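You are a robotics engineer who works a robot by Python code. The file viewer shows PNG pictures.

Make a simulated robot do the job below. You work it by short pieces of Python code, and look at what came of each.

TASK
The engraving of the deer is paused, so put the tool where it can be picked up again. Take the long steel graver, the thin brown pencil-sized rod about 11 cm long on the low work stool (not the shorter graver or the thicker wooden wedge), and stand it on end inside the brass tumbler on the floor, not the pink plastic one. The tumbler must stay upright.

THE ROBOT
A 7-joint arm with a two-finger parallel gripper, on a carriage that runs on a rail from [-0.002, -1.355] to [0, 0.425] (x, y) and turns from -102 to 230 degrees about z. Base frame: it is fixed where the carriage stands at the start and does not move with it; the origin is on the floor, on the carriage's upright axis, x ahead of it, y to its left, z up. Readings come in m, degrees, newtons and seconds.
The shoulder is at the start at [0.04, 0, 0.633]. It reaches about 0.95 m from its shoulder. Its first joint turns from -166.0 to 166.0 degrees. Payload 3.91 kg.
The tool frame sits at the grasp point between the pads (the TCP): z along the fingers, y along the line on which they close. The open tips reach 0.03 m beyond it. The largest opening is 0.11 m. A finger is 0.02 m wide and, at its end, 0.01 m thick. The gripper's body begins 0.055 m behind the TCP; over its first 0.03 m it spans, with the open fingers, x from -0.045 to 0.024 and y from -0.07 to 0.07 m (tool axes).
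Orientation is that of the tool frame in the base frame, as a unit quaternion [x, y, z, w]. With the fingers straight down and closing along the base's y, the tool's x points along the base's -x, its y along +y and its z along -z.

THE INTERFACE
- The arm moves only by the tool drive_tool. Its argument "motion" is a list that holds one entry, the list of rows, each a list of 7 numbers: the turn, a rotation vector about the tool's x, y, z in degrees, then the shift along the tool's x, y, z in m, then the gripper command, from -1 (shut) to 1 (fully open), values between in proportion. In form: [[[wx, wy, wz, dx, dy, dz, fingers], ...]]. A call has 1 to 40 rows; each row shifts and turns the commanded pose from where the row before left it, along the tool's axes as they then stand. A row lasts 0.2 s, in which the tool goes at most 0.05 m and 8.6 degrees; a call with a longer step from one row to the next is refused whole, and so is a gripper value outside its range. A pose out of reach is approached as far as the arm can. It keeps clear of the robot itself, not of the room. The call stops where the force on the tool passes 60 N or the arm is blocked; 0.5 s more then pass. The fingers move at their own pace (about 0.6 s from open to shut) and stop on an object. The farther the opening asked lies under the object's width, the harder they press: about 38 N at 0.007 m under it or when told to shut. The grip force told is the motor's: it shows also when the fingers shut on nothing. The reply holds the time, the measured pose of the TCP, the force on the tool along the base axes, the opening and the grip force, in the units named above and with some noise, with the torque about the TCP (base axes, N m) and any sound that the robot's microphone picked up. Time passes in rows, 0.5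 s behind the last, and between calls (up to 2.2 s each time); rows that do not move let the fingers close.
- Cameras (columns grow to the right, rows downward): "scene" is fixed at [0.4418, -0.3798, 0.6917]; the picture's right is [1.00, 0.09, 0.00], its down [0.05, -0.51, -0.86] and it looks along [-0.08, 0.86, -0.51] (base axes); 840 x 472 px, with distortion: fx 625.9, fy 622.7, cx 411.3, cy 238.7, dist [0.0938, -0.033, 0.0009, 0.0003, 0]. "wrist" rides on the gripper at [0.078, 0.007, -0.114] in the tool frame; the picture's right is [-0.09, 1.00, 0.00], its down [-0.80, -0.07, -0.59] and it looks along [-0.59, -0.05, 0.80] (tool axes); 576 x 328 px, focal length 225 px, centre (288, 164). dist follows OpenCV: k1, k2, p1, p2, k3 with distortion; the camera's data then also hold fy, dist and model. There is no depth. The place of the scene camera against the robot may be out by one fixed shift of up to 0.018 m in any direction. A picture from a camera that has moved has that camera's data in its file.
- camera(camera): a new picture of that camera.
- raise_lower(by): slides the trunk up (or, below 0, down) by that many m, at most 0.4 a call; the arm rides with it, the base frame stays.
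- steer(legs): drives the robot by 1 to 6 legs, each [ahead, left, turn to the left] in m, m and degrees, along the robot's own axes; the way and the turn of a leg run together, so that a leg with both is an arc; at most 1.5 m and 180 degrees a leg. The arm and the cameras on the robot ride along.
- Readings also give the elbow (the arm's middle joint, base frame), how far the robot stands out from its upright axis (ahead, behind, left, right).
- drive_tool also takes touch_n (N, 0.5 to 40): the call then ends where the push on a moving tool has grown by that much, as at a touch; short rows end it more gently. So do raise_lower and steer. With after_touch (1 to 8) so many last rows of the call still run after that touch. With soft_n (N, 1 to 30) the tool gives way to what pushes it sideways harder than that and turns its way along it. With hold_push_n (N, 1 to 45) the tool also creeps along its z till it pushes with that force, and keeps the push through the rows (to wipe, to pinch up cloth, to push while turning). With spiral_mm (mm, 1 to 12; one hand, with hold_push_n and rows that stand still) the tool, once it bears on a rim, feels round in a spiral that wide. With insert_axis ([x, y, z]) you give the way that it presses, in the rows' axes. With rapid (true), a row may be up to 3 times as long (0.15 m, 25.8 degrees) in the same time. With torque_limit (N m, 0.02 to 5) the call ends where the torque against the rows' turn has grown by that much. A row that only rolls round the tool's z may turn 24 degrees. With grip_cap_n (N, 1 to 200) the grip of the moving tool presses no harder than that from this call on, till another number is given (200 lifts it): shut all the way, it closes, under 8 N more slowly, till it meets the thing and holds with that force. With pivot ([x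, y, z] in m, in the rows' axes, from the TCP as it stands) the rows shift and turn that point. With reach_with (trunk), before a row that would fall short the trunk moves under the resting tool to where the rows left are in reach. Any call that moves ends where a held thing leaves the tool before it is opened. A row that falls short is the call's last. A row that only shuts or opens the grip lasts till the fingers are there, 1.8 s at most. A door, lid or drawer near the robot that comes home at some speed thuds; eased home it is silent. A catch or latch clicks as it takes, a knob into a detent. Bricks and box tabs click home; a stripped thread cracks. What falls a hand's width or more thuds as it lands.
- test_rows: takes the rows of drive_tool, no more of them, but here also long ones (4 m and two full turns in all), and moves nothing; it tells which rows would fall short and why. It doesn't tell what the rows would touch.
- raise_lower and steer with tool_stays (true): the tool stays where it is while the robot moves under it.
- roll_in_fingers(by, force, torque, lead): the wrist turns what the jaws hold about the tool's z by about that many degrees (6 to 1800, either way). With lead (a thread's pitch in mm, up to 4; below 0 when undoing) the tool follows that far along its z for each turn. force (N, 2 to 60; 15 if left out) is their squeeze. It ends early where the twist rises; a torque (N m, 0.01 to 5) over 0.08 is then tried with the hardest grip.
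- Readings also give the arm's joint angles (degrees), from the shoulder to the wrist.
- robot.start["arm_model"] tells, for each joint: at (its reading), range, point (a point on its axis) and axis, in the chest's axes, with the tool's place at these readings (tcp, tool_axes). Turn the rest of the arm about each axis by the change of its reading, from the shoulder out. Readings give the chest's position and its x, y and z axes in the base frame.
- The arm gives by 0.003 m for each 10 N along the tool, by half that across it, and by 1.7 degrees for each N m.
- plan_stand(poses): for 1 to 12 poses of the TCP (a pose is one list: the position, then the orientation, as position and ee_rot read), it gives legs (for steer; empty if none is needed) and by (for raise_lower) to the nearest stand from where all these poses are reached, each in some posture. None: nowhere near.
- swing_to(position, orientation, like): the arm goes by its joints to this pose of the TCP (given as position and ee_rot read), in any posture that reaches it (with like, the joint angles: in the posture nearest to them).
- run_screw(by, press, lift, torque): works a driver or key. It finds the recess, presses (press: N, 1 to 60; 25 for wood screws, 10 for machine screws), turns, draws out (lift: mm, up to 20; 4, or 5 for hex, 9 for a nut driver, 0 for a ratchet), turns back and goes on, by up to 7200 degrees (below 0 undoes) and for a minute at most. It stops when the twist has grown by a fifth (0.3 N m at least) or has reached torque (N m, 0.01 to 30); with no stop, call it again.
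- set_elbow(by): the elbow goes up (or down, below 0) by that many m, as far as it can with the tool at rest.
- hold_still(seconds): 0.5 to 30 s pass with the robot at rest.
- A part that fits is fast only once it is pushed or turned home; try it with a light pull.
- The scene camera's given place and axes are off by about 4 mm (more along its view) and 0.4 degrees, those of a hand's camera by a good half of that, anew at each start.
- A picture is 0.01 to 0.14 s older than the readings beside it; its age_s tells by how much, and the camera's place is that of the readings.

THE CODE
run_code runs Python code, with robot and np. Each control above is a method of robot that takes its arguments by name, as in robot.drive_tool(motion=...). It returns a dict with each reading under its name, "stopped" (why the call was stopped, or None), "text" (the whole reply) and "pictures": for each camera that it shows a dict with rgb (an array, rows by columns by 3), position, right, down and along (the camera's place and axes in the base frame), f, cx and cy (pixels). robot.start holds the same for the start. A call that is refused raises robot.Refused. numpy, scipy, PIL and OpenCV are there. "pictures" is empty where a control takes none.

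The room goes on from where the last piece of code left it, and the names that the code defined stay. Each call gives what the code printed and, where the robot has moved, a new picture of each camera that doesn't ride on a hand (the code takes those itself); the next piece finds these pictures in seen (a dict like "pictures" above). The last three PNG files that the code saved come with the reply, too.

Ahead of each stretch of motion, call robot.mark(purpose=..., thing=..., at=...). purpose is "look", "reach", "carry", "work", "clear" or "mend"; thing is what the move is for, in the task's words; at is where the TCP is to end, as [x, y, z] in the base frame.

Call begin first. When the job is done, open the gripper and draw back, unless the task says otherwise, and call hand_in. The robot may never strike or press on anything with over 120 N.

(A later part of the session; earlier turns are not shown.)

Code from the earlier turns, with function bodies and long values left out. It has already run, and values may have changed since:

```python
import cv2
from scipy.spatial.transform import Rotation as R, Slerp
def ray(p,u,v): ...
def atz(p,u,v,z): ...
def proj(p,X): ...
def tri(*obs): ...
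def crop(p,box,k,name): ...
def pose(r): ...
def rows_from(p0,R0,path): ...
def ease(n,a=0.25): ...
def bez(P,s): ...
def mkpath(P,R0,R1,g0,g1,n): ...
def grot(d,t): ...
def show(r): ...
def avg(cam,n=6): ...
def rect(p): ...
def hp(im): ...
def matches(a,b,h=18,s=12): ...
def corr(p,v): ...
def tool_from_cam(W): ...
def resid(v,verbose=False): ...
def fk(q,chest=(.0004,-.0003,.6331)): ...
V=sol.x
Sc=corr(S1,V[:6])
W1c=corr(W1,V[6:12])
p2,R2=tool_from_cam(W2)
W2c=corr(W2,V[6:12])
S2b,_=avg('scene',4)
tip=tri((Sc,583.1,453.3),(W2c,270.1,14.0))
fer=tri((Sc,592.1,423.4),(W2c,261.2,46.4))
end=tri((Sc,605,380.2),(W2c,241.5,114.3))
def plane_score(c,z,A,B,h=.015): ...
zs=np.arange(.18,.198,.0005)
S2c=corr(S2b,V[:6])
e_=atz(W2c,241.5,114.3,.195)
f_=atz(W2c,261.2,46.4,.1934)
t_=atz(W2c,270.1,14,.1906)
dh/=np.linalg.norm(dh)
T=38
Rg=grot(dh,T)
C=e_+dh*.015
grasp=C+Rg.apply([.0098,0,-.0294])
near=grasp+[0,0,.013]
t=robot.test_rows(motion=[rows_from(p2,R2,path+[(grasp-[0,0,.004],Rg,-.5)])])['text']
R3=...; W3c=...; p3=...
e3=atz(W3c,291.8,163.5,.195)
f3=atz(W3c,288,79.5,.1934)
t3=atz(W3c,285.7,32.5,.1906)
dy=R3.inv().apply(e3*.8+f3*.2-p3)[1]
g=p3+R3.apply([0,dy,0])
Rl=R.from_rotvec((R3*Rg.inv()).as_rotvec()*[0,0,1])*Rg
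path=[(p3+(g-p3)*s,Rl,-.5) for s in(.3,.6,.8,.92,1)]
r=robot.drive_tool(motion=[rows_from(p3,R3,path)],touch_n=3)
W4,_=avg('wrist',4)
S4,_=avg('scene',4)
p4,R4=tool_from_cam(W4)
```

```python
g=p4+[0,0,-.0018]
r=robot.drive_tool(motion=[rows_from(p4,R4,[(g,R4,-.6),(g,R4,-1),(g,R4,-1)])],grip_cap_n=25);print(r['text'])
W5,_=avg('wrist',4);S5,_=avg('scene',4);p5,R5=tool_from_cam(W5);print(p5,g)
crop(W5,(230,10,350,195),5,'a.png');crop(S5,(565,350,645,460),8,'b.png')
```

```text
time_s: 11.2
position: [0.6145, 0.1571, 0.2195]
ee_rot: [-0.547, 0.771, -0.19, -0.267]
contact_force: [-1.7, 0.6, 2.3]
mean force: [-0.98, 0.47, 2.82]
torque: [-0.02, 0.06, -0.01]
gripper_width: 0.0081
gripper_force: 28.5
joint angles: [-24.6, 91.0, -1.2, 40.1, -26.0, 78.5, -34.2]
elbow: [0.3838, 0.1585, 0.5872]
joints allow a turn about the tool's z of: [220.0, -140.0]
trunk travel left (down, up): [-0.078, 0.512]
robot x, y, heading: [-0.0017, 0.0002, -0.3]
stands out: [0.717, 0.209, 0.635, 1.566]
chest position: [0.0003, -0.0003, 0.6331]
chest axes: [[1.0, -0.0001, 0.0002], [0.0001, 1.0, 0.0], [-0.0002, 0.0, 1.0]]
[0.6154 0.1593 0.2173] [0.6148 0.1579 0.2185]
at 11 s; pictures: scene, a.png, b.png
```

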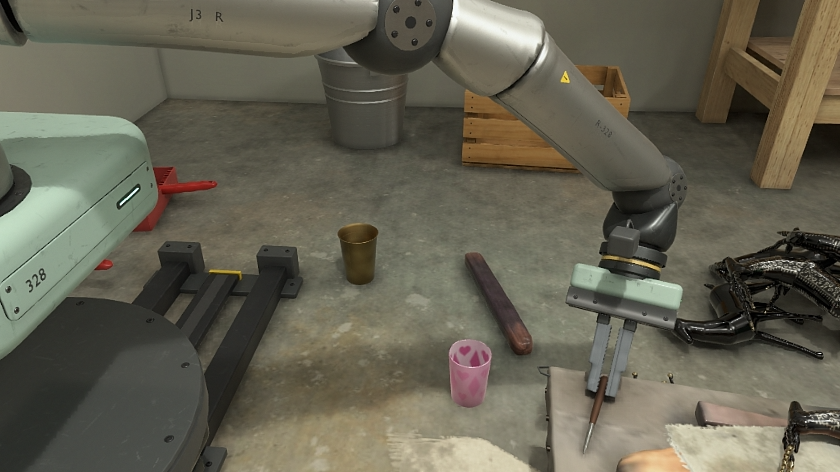

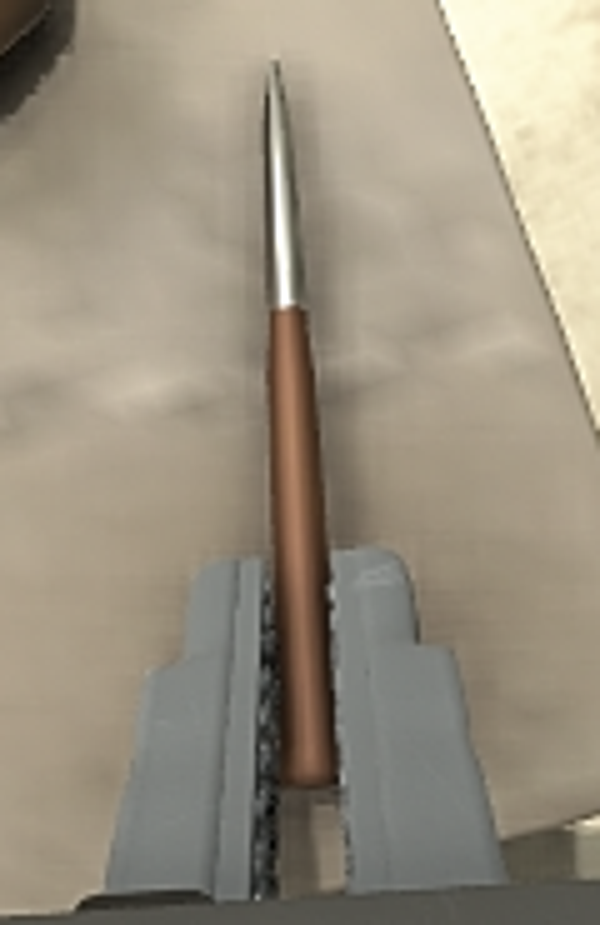

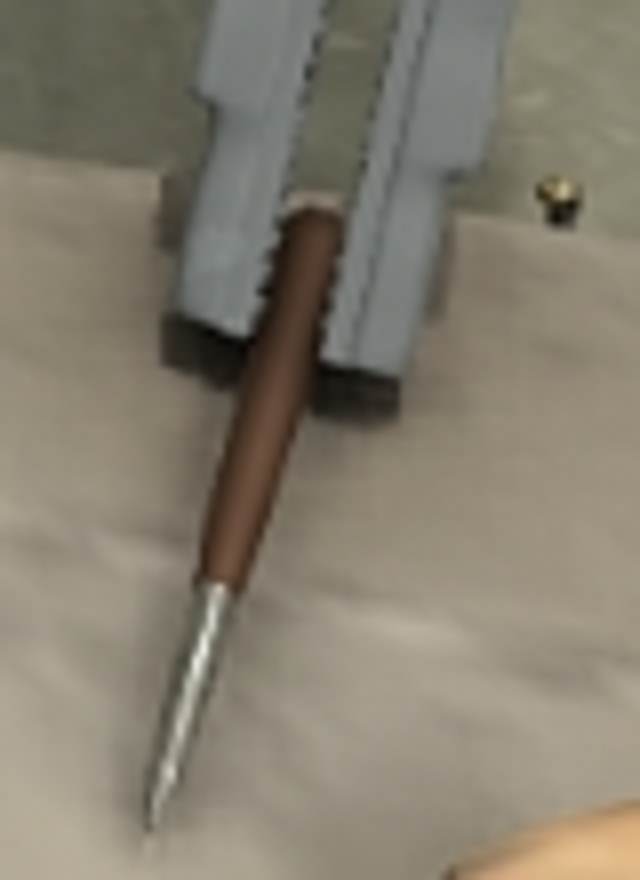

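```python
W5c=corr(W5,V[6:12])
tipT=R5.inv().apply(atz(W5c,285,22,.1906)-p5);endT=R5.inv().apply(atz(W5c,291.7,164,.195)-p5);print(tipT,endT)
def prot(az,e):
    u=np.array([np.cos(np.radians(az)),np.sin(np.radians(az)),0]);Z=np.array([0,0,1.]);e=np.radians(e)
    z=u*np.cos(e)-Z*np.sin(e);x=-u*np.sin(e)-Z*np.cos(e)
    return R.from_matrix(np.stack([x,np.cross(z,x),z],1)),u
Rp,u=prot(48,50);cup=np.array([.2522,.6285,0])
place=cup-u*.008+[0,0,.005]-Rp.apply(tipT);hover=place+[0,0,.125];print(place,place+Rp.apply(endT))
lift=p5+[-.003,.012,.05]
path=mkpath([lift,lift+[-.04,.12,.08],hover+[.08,-.06,.12],hover],R5,Rp,-1,-1,22)
print(np.array([q+Rq.apply(tipT) for q,Rq,_ in path]))
lp=mkpath([p5,p5+[0,0,.025],lift],R5,R5,-1,-1,4)
t=robot.test_rows(motion=[rows_from(p5,R5,lp+path+[(place,Rp,-1)])])['text'];print(t)
print('rail block',[atz(Sc,297,247,z) for z in(.05,.07,.09)],atz(Sc,303,283,0))
robot.mark(purpose='carry',thing='long steel graver',at=place.tolist())
r=robot.drive_tool(motion=[rows_from(p5,R5,lp)]);show(r)
W6,_=avg('wrist',4);S6,_=avg('scene',4);p6,R6=tool_from_cam(W6);print(p6,proj(Sc,p6+R6.apply(tipT)))
crop(W6,(230,10,350,195),5,'a.png');crop(S6,(565,300,645,430),7,'b.png')
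```

```text
[0.0653 0.0014 0.0853] [-0.0172 -0.0005  0.0149]
[0.2447 0.6181 0.1123] [0.2603 0.6347 0.112 ]
[[0.5754 0.0769 0.2414]
 [0.5718 0.0866 0.2435]
 [0.5651 0.1031 0.2464]
 [0.5545 0.1259 0.2495]
 [0.5401 0.154  0.2519]
 [0.5228 0.1854 0.2533]
 [0.5036 0.2185 0.2534]
 [0.4829 0.2528 0.2522]
 [0.4609 0.2881 0.2498]
 [0.4381 0.3239 0.2461]
 [0.4149 0.3598 0.2411]
 [0.3917 0.3955 0.2347]
 [0.3687 0.4304 0.227 ]
 [0.3464 0.4643 0.2178]
 [0.3251 0.4967 0.2071]
 [0.3052 0.5273 0.195 ]
 [0.2871 0.5555 0.1812]
 [0.2717 0.58   0.1666]
 [0.2601 0.5992 0.1525]
 [0.2524 0.6125 0.1407]
 [0.2482 0.6201 0.1328]
 [0.2468 0.6226 0.13  ]]
every row is in reach
rail block [array([0.125 , 0.6502, 0.05  ]), array([0.1354, 0.6178, 0.07  ]), array([0.1458, 0.5854, 0.09  ])] [0.1453 0.5988 0.    ]
{'stopped': None, 'position': [0.6109, 0.1694, 0.2683], 'ee_rot': [-0.547, 0.771, -0.19, -0.265], 'contact_force': [0.4, 1.0, 0.2], 'torque': [0.01, -0.02, 0.01], 'gripper_width': 0.0081, 'gripper_force': 28.1, 'joint angles': [-25.7, 83.2, -1.0, 48.3, -25.7, 78.4, -33.3]}
[0.6111 0.1708 0.2678] [[583.9152 407.0205]]
at 12 s; pictures: scene, a.png, b.png
```

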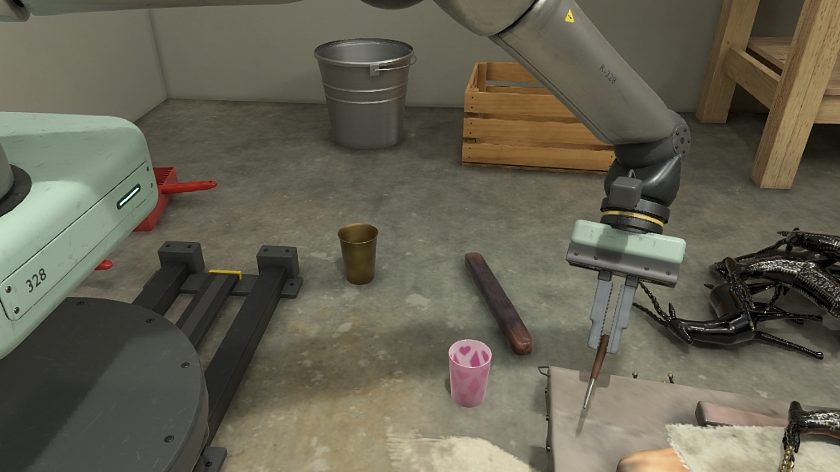

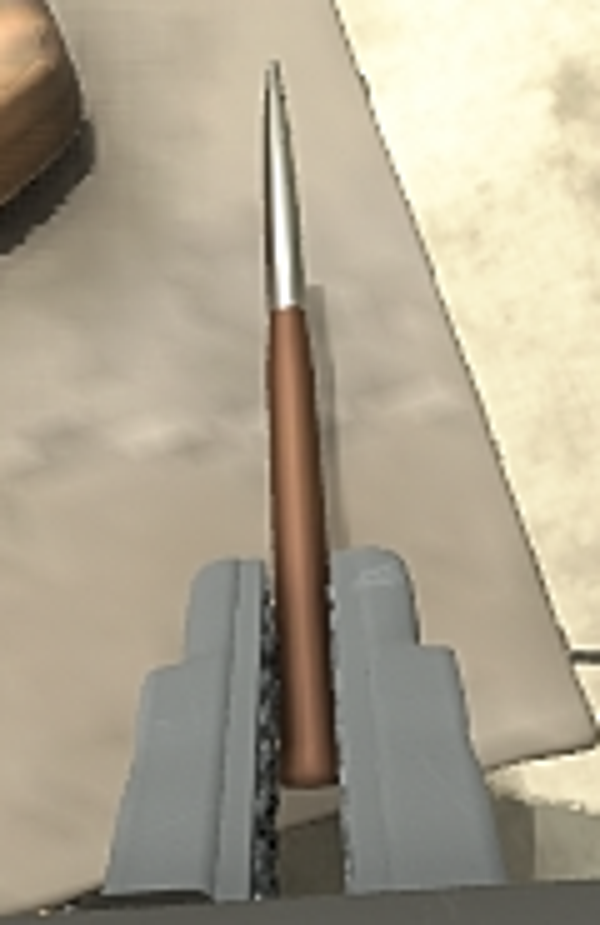

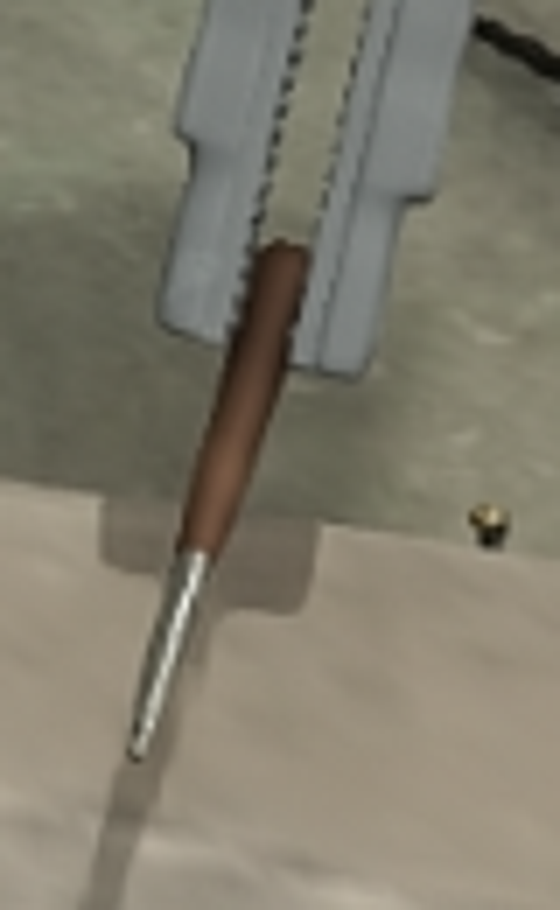

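```python
path=mkpath([p6,p6+[-.04,.12,.08],hover+[.08,-.06,.12],hover],R6,Rp,-1,-1,22)
r=robot.drive_tool(motion=[rows_from(p6,R6,path)]);print(r['text'])
W7,_=avg('wrist',4);S7,_=avg('scene',4);p7,R7=tool_from_cam(W7);print(p7,hover,proj(Sc,p7+R7.apply(tipT)))
W7c=corr(W7,V[6:12]);print(proj(W7c,cup+[0,0,.1]))
crop(W7,(200,0,380,190),5,'a.png');crop(S7,(300,130,410,295),7,'b.png')
```

```text
time_s: 17.3
position: [0.2468, 0.6194, 0.2384]
ee_rot: [-0.379, 0.86, 0.139, 0.313]
contact_force: [0.1, 0.1, 0.0]
torque: [0.03, 0.01, 0.04]
gripper_width: 0.0081
gripper_force: 29.0
joint angles: [-98.2, 76.7, -29.0, 87.8, 8.4, -10.8, 41.8]
elbow: [0.0039, 0.3767, 0.6875]
joints allow a turn about the tool's z of: [270.0, -40.0]
trunk travel left (down, up): [-0.078, 0.512]
robot x, y, heading: [-0.0017, 0.0002, -0.3]
stands out: [0.277, 0.209, 0.648, 1.566]
chest position: [0.0004, -0.0003, 0.6331]
chest axes: [[1.0, 0.0, 0.0], [0.0, 1.0, 0.0], [0.0, 0.0, 1.0]]
[0.2477 0.6196 0.2367] [0.2447 0.6181 0.2373] [[355.3134 220.802 ]]
[[285.098   -3.1565]]
at 17 s; pictures: scene, a.png, b.png
```

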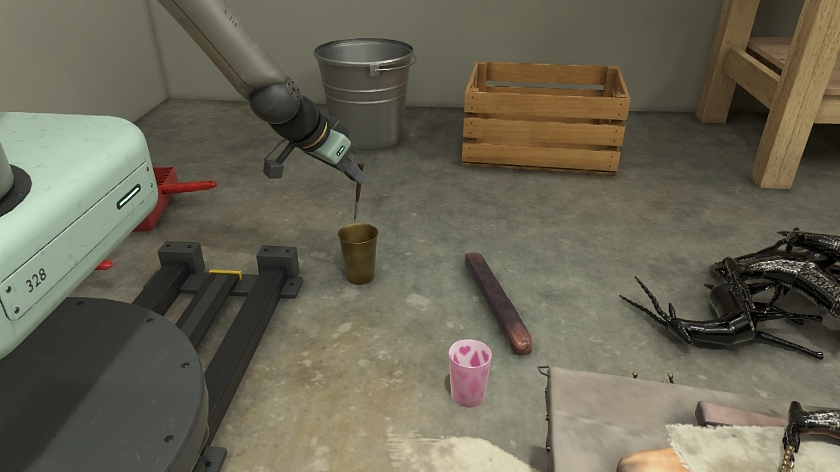

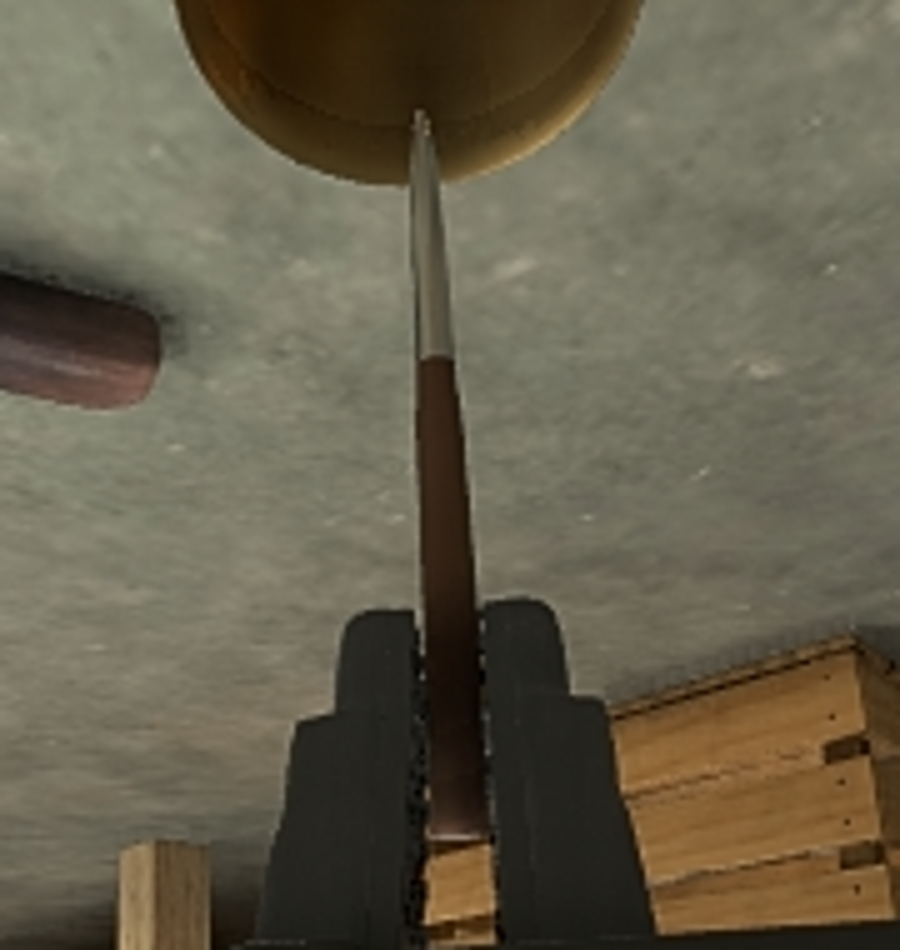

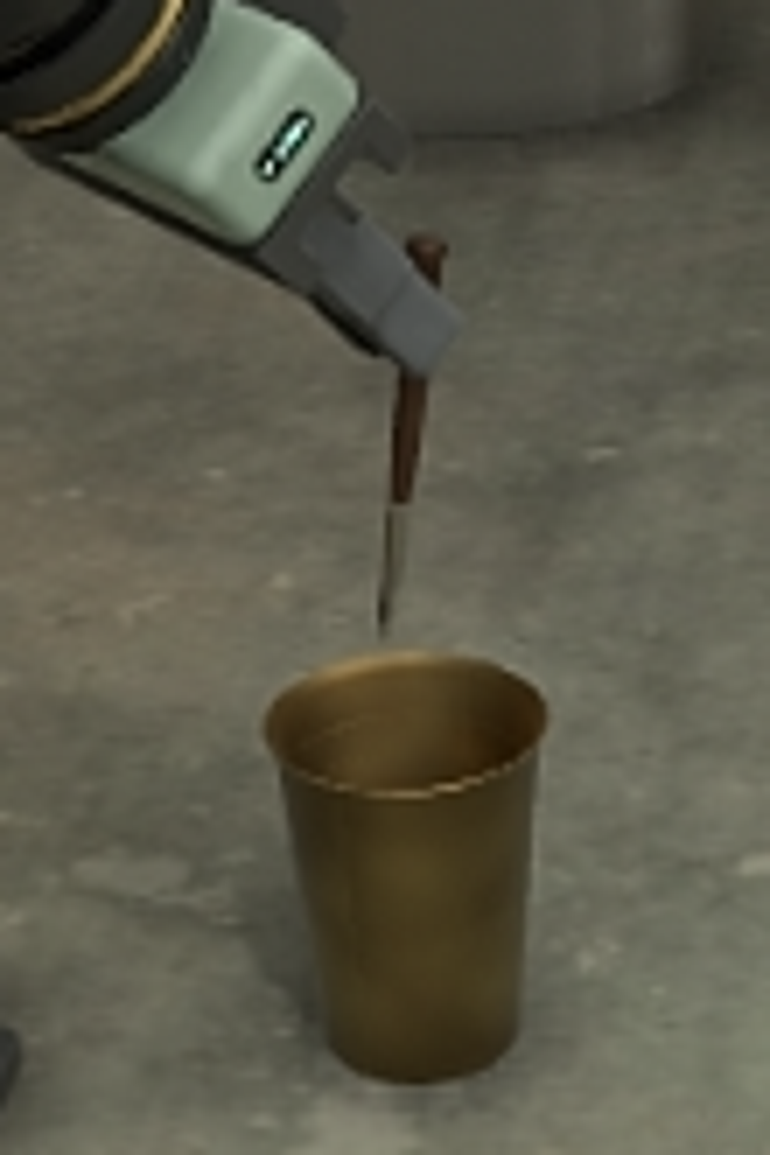

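```python
def circ(P):
    A=np.c_[2*P[:,:2],np.ones(len(P))];s=np.linalg.lstsq(A,(P[:,:2]**2).sum(1),rcond=None)[0];return s[:2],np.sqrt(s[2]+s[0]**2+s[1]**2)
wp=[(200+a/5,b/5) for a,b in((175,2),(195,68),(240,125),(300,165),(385,185),(470,176),(540,145),(600,92),(643,5))]
sp=[(300+a/7,130+b/7) for a,b in((264,727),(300,678),(400,651),(500,668),(548,712),(510,768),(400,797),(305,775))]
for z in(.096,.1,.104):print(z,circ(np.array([atz(W7c,*x,z) for x in wp])),circ(np.array([atz(Sc,*x,z) for x in sp])))
bp=[(300+a/7,130+b/7) for a,b in((327,1035),(360,1072),(420,1083),(485,1068),(519,1030))]
print(circ(np.array([atz(Sc,*x,0.001) for x in bp])))
print('tip',tri((Sc,300+382/7,130+638/7),(W7c,284,22)),p7+R7.apply(tipT))
# finger hull against the rim at the placing pose
for wd in(.008,.02):
    pts=np.array([[x,s*(wd/2+(.01 if z>.01 else .015)),z] for x in np.linspace(-.01,.01,5) for s in(1,-1) for z in np.linspace(-.05,.03,81)])
    X=place+Rp.apply(pts);m=X[:,2]<.103;print(wd,np.linalg.norm(X[m,:2]-cup[:2],axis=1).max(),X[:,2].min())
print('cam',place+Rp.apply([.078,.007,-.114]))
```

```text
0.096 (array([0.2584, 0.6311]), np.float64(0.03972010816797155)) (array([0.2512, 0.6367]), np.float64(0.039084819141700616))
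0.1 (array([0.2561, 0.6287]), np.float64(0.038831472100386816)) (array([0.2526, 0.6298]), np.float64(0.03882087307275207))
0.104 (array([0.2537, 0.6262]), np.float64(0.0379428360327992)) (array([0.254 , 0.6229]), np.float64(0.03855692700381116))
(array([0.2531, 0.6279]), np.float64(0.026946692473723124))
tip (array([0.2493, 0.6225, 0.1302]), [np.float64(0.000662932257158556), np.float64(0.0006629322571586008)]) [0.25   0.6243 0.1294]
0.008 0.027080144982947647 0.0829286569137629
0.02 0.0318361031972572 0.0829286569137629
cam [0.1504 0.5239 0.1495]
at 17 s; pictures: none, as the robot has not moved
```

```python
cup=np.array([.2548,.6285,0])
place=cup-u*.005+[0,0,.003]-R7.apply(tipT)
robot.mark(purpose='carry',thing='long steel graver',at=place.tolist())
q=place+[0,0,.016]
rows=rows_from(p7,R7,mkpath([p7,q],R7,R7,-1,-1,9))
t=robot.test_rows(motion=[rows])['text'];print(t)
if 'every row' in t:
    r=robot.drive_tool(motion=[rows]);show(r)
    W8,_=avg('wrist',4);S8,_=avg('scene',4);p8,R8=tool_from_cam(W8);print(p8,q,p8+R8.apply(tipT))
    crop(W8,(180,0,400,190),5,'a.png');crop(S8,(250,160,410,305),6,'b.png')
```

```text
every row is in reach
{'stopped': None, 'position': [0.248, 0.6174, 0.1255], 'ee_rot': [-0.381, 0.859, 0.138, 0.313], 'contact_force': [0.3, 0.4, -1.0], 'torque': [-0.01, -0.02, 0.0], 'gripper_width': 0.0081, 'gripper_force': 28.1, 'joint angles': [-97.8, 93.2, -30.4, 73.6, 15.2, -11.0, 43.0]}
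[0.2486 0.6185 0.1259] [0.2492 0.6201 0.1263] [0.2509 0.6232 0.0186]
at 19 s; pictures: scene, a.png, b.png
```

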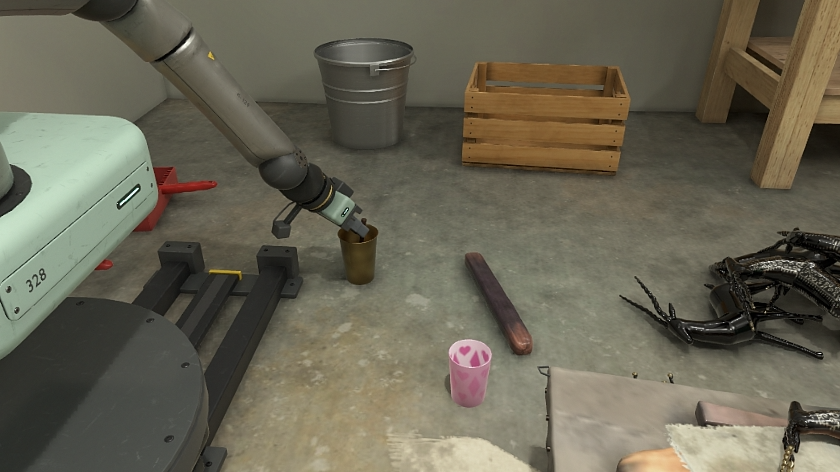

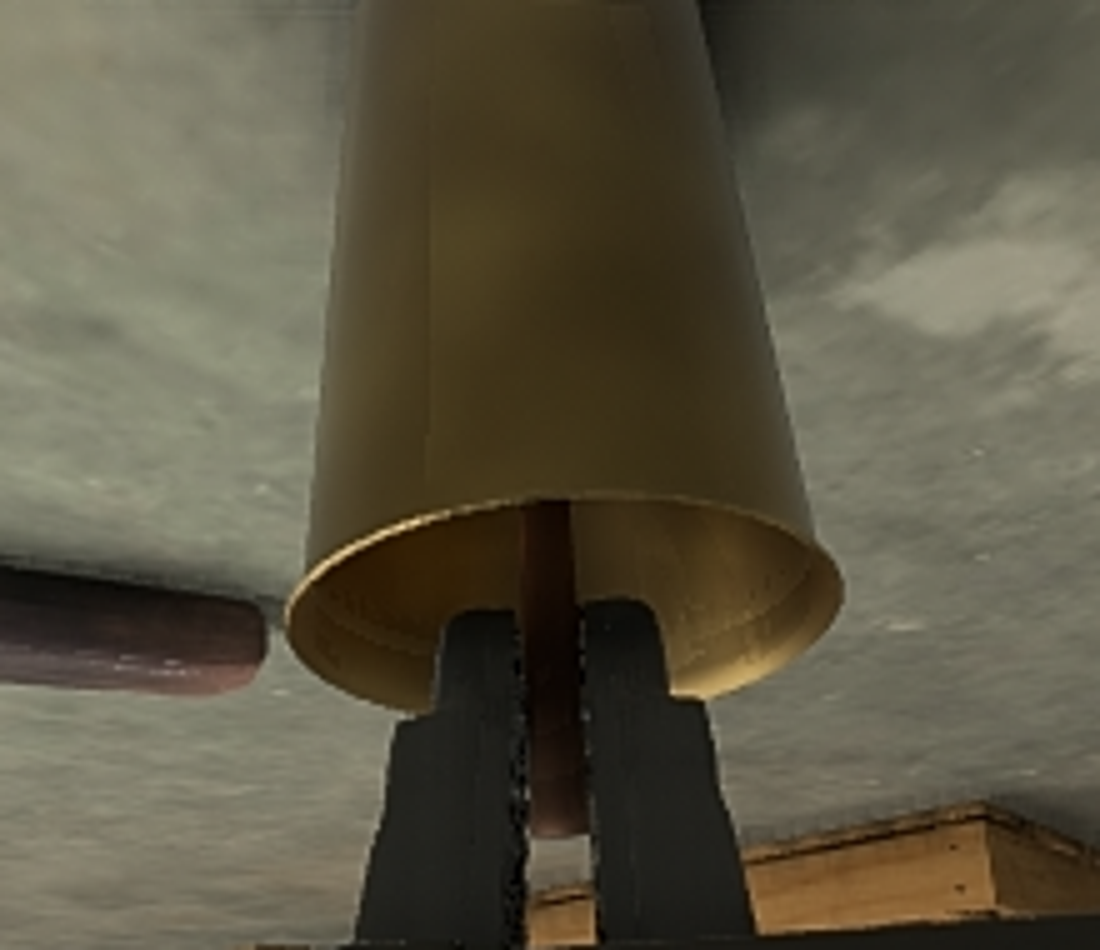

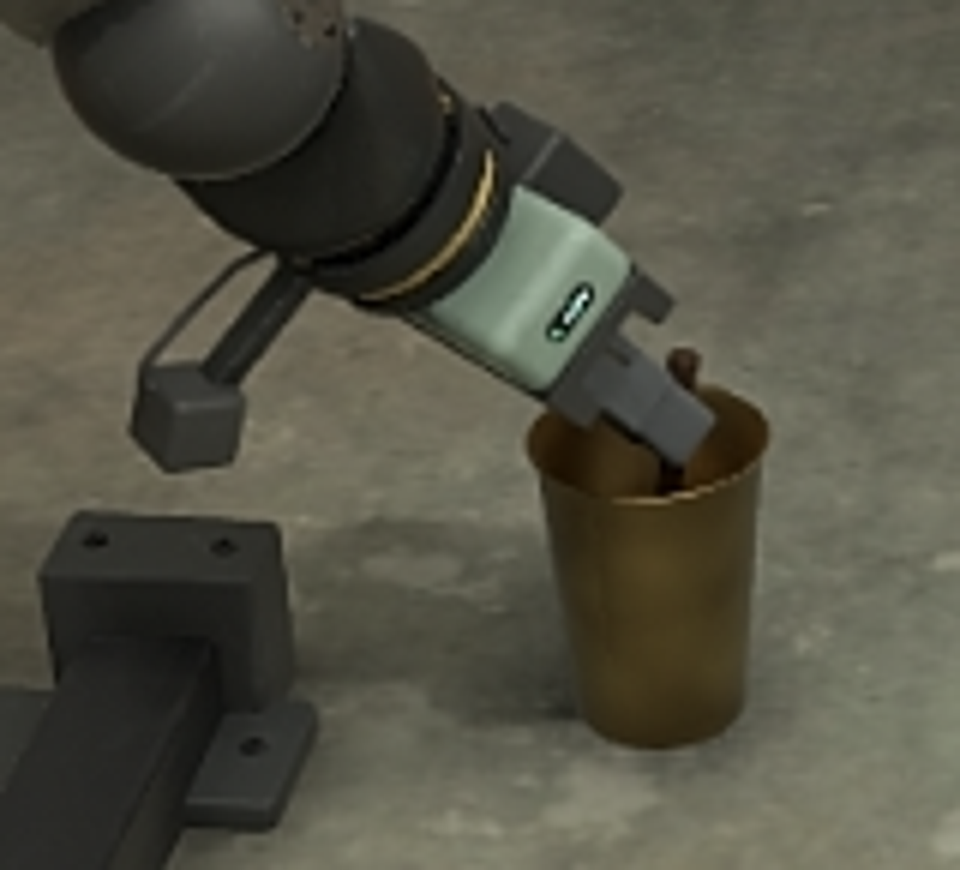

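```python
g=p8+R8.apply([0,.001,0])+u*.001+[0,0,-.019]
path=[(p8+(g-p8)*s,R8,-1) for s in(.2,.38,.5,.6,.68,.76,.84,.92,1)]
r=robot.drive_tool(motion=[rows_from(p8,R8,path)],touch_n=1.5);print(r['text'])
W9,_=avg('wrist',4);S9,_=avg('scene',4);p9,R9=tool_from_cam(W9);print(p9,p9+R9.apply(tipT))
crop(W9,(180,0,400,190),5,'a.png');crop(S9,(250,160,410,305),6,'b.png')
```

```text
time_s: 21.5
position: [0.2477, 0.6192, 0.1127]
ee_rot: [-0.381, 0.859, 0.138, 0.313]
contact_force: [-0.1, 0.7, 0.0]
torque: [0.02, -0.02, -0.05]
gripper_width: 0.008
gripper_force: 28.3
joint angles: [-97.7, 95.5, -31.0, 70.8, 16.2, -10.2, 43.1]
elbow: [0.0109, 0.3738, 0.5627]
joints allow a turn about the tool's z of: [250.0, -60.0]
trunk travel left (down, up): [-0.078, 0.512]
robot x, y, heading: [-0.0017, 0.0002, -0.3]
stands out: [0.278, 0.209, 0.649, 1.566]
chest position: [0.0004, -0.0003, 0.633]
chest axes: [[1.0, 0.0, 0.0], [0.0, 1.0, 0.0], [0.0, 0.0, 1.0]]
stopped in row 8: the force on the tool changed by as much as was asked; the commanded pose now lies on the row's line, as far along as the tool got
[0.2493 0.6214 0.1134] [0.2514 0.6259 0.006 ]
at 22 s; pictures: scene, a.png, b.png
```

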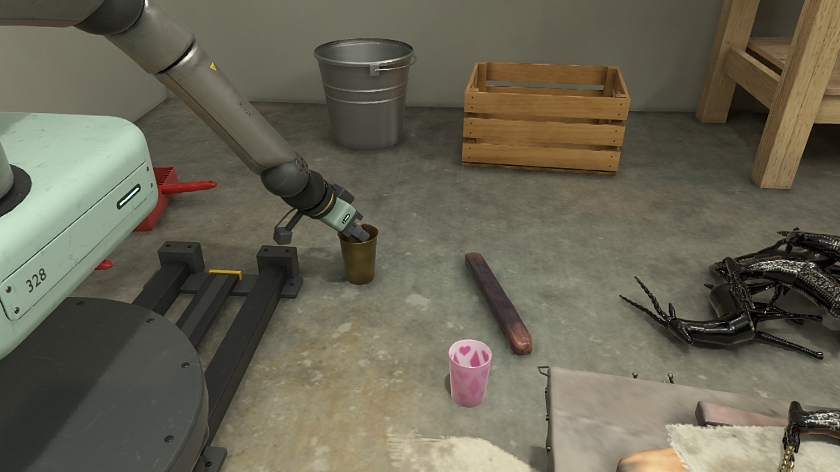

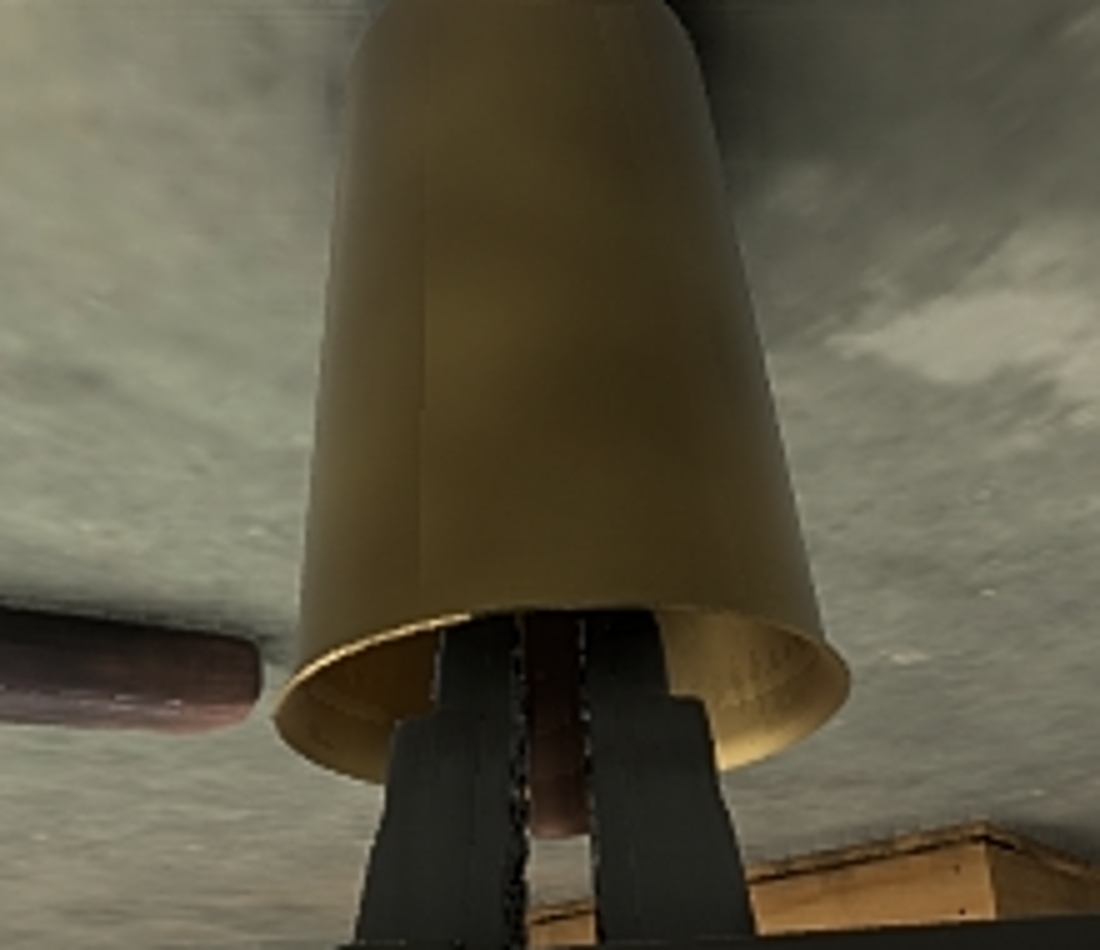

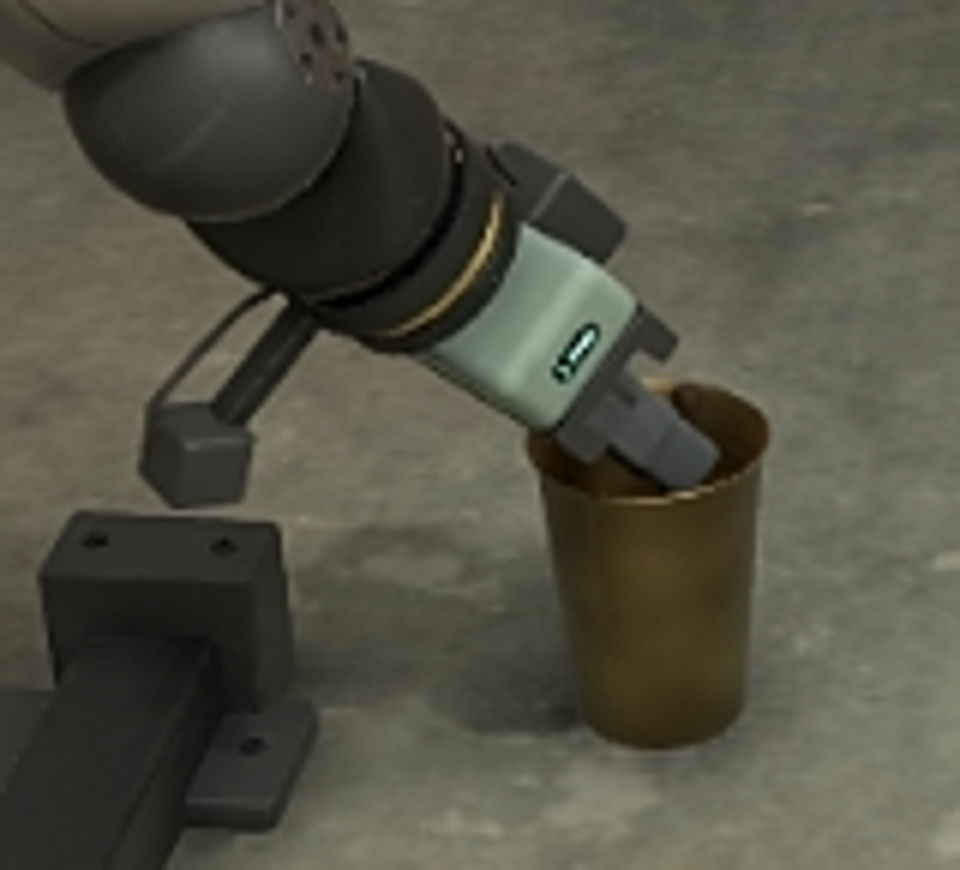

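```python
away=p9+[0,0,.15]-u*.06
robot.mark(purpose='clear',thing='long steel graver',at=away.tolist())
path=[(p9,R9,-.68)]*4
mv=mkpath([p9,p9+[0,0,.07]-u*.012,away],R9,R9,-.68,-.68,10)
path+=[(q,Rq,float(np.clip(-.68+(q[2]-p9[2]-.05)/.09*1.68,-.68,1))) for q,Rq,_ in mv]
r=robot.drive_tool(motion=[rows_from(p9,R9,path)]);print(r['text'])
WA,_=avg('wrist',4);SA,_=avg('scene',6)
crop(WA,(0,0,576,328),2,'a.png');crop(SA,(320,205,400,295),10,'b.png')
```

```text
time_s: 25.0
position: [0.2081, 0.5758, 0.2605]
ee_rot: [-0.379, 0.86, 0.138, 0.313]
contact_force: [-1.0, 0.0, 0.1]
torque: [-0.02, 0.02, -0.04]
gripper_width: 0.1099
gripper_force: 0.0
joint angles: [-102.5, 70.1, -27.0, 100.7, 17.9, -16.3, 33.0]
elbow: [-0.0216, 0.3613, 0.7301]
joints allow a turn about the tool's z of: [260.0, 0.0]
trunk travel left (down, up): [-0.078, 0.512]
robot x, y, heading: [-0.0017, 0.0002, -0.3]
stands out: [0.274, 0.209, 0.64, 1.566]
chest position: [0.0004, -0.0003, 0.6327]
chest axes: [[1.0, 0.0, 0.0], [0.0, 1.0, 0.0], [0.0, 0.0, 1.0]]
at 25 s; pictures: scene, a.png, b.png
```

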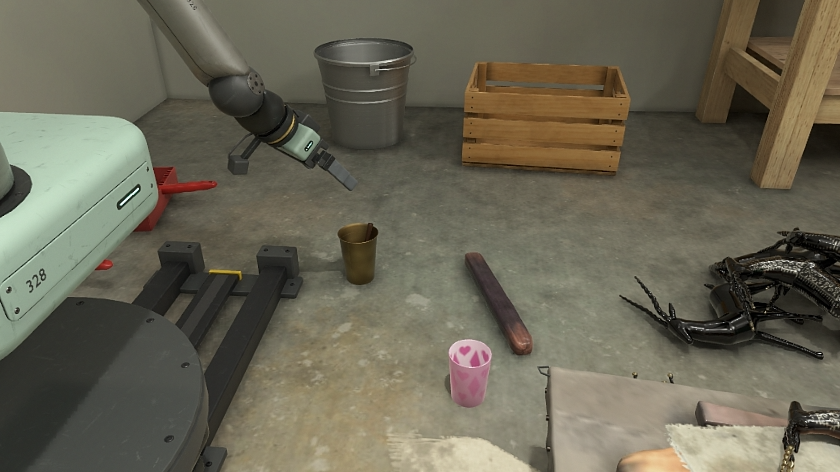

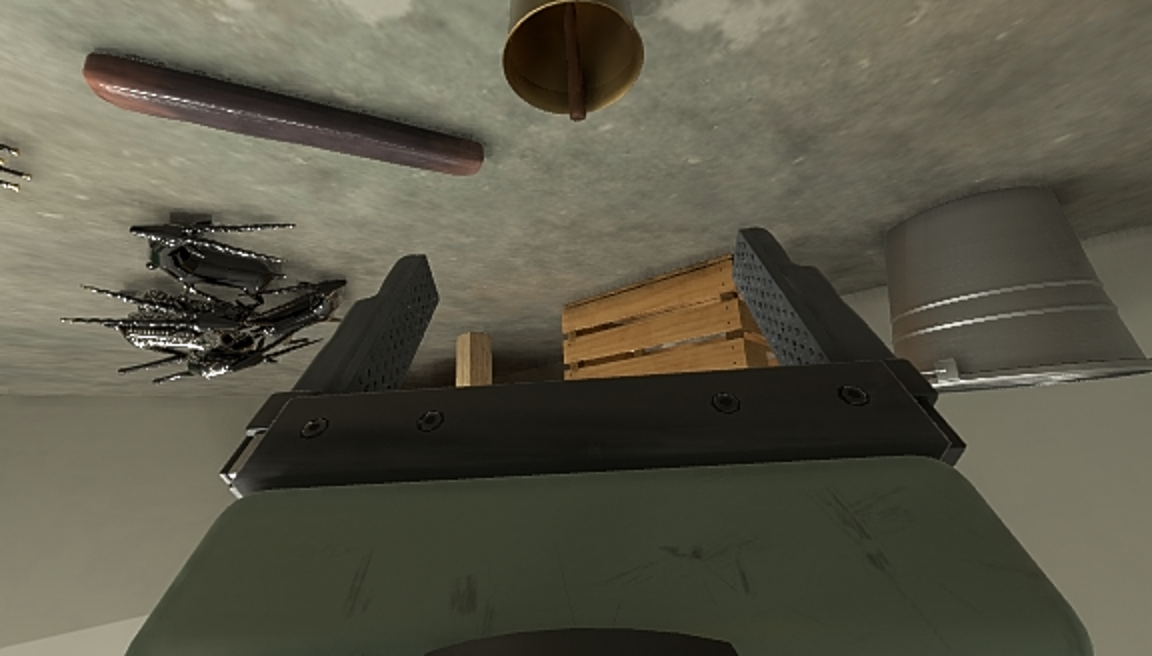

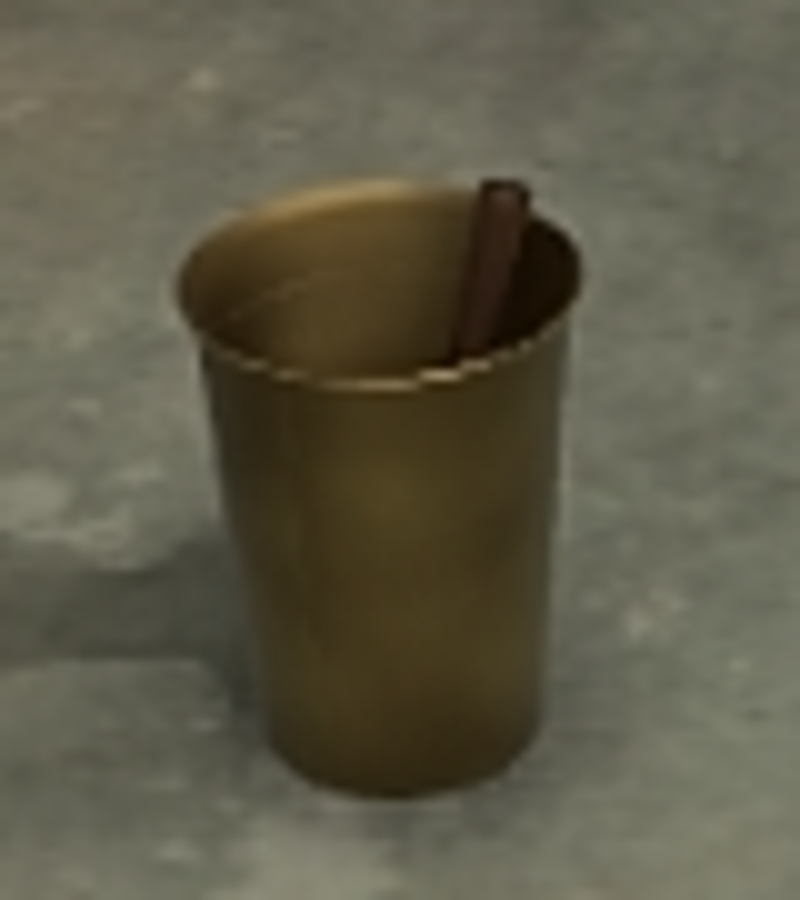

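```python
WB,_=avg('wrist',4);SB,_=avg('scene',6)
print(np.abs(SB['rgb'].astype(int)-SA['rgb'])[215:290,335:385].max())
top=tri((Sc,370.5,224),(corr(WB,V[6:12]),289,58.5));print(top,np.linalg.norm(top[0][:2]-cup[:2]))
crop(WB,(240,0,340,75),8,'a.png');crop(SB,(320,205,400,295),8,'b.png')
```

```text
2
(array([0.2739, 0.6509, 0.1099]), [np.float64(0.0007913811098678614), np.float64(0.0007913811098677806)]) 0.02943772274404238
at 25 s; pictures: a.png, b.png
```

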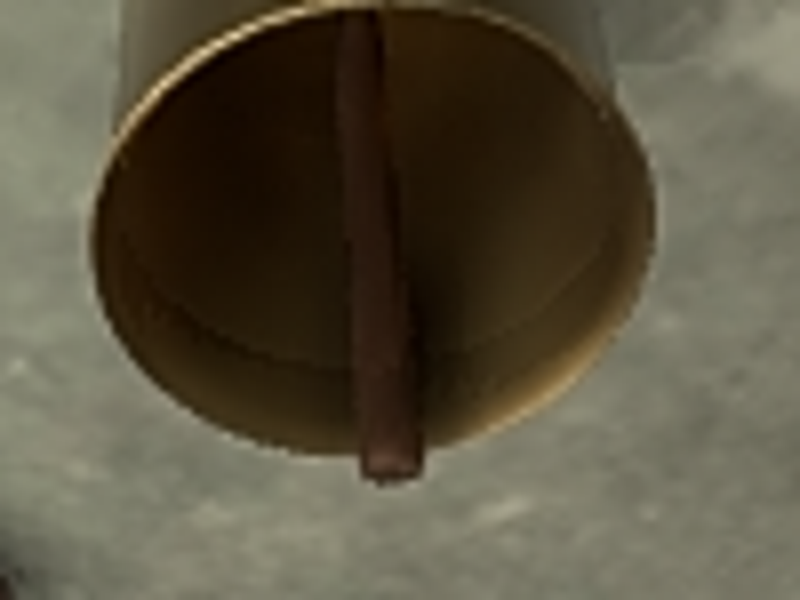

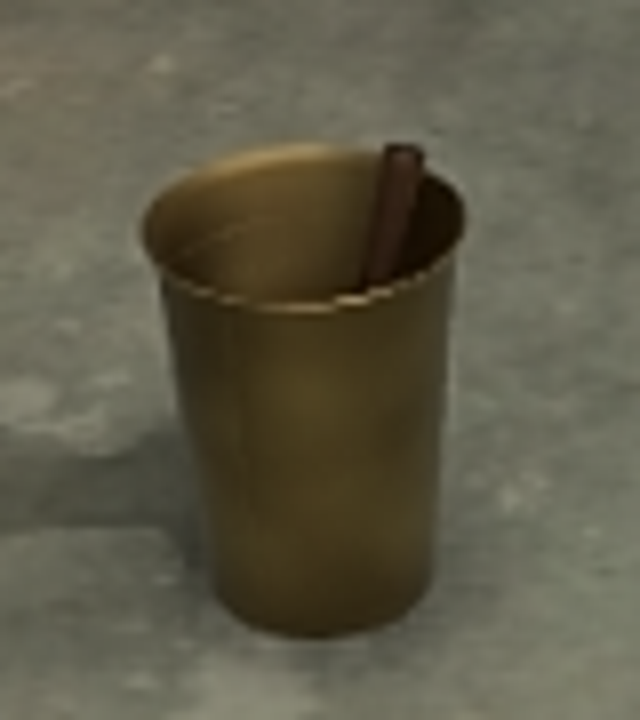

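Request:
hand_in()

```text
Handed in.
```

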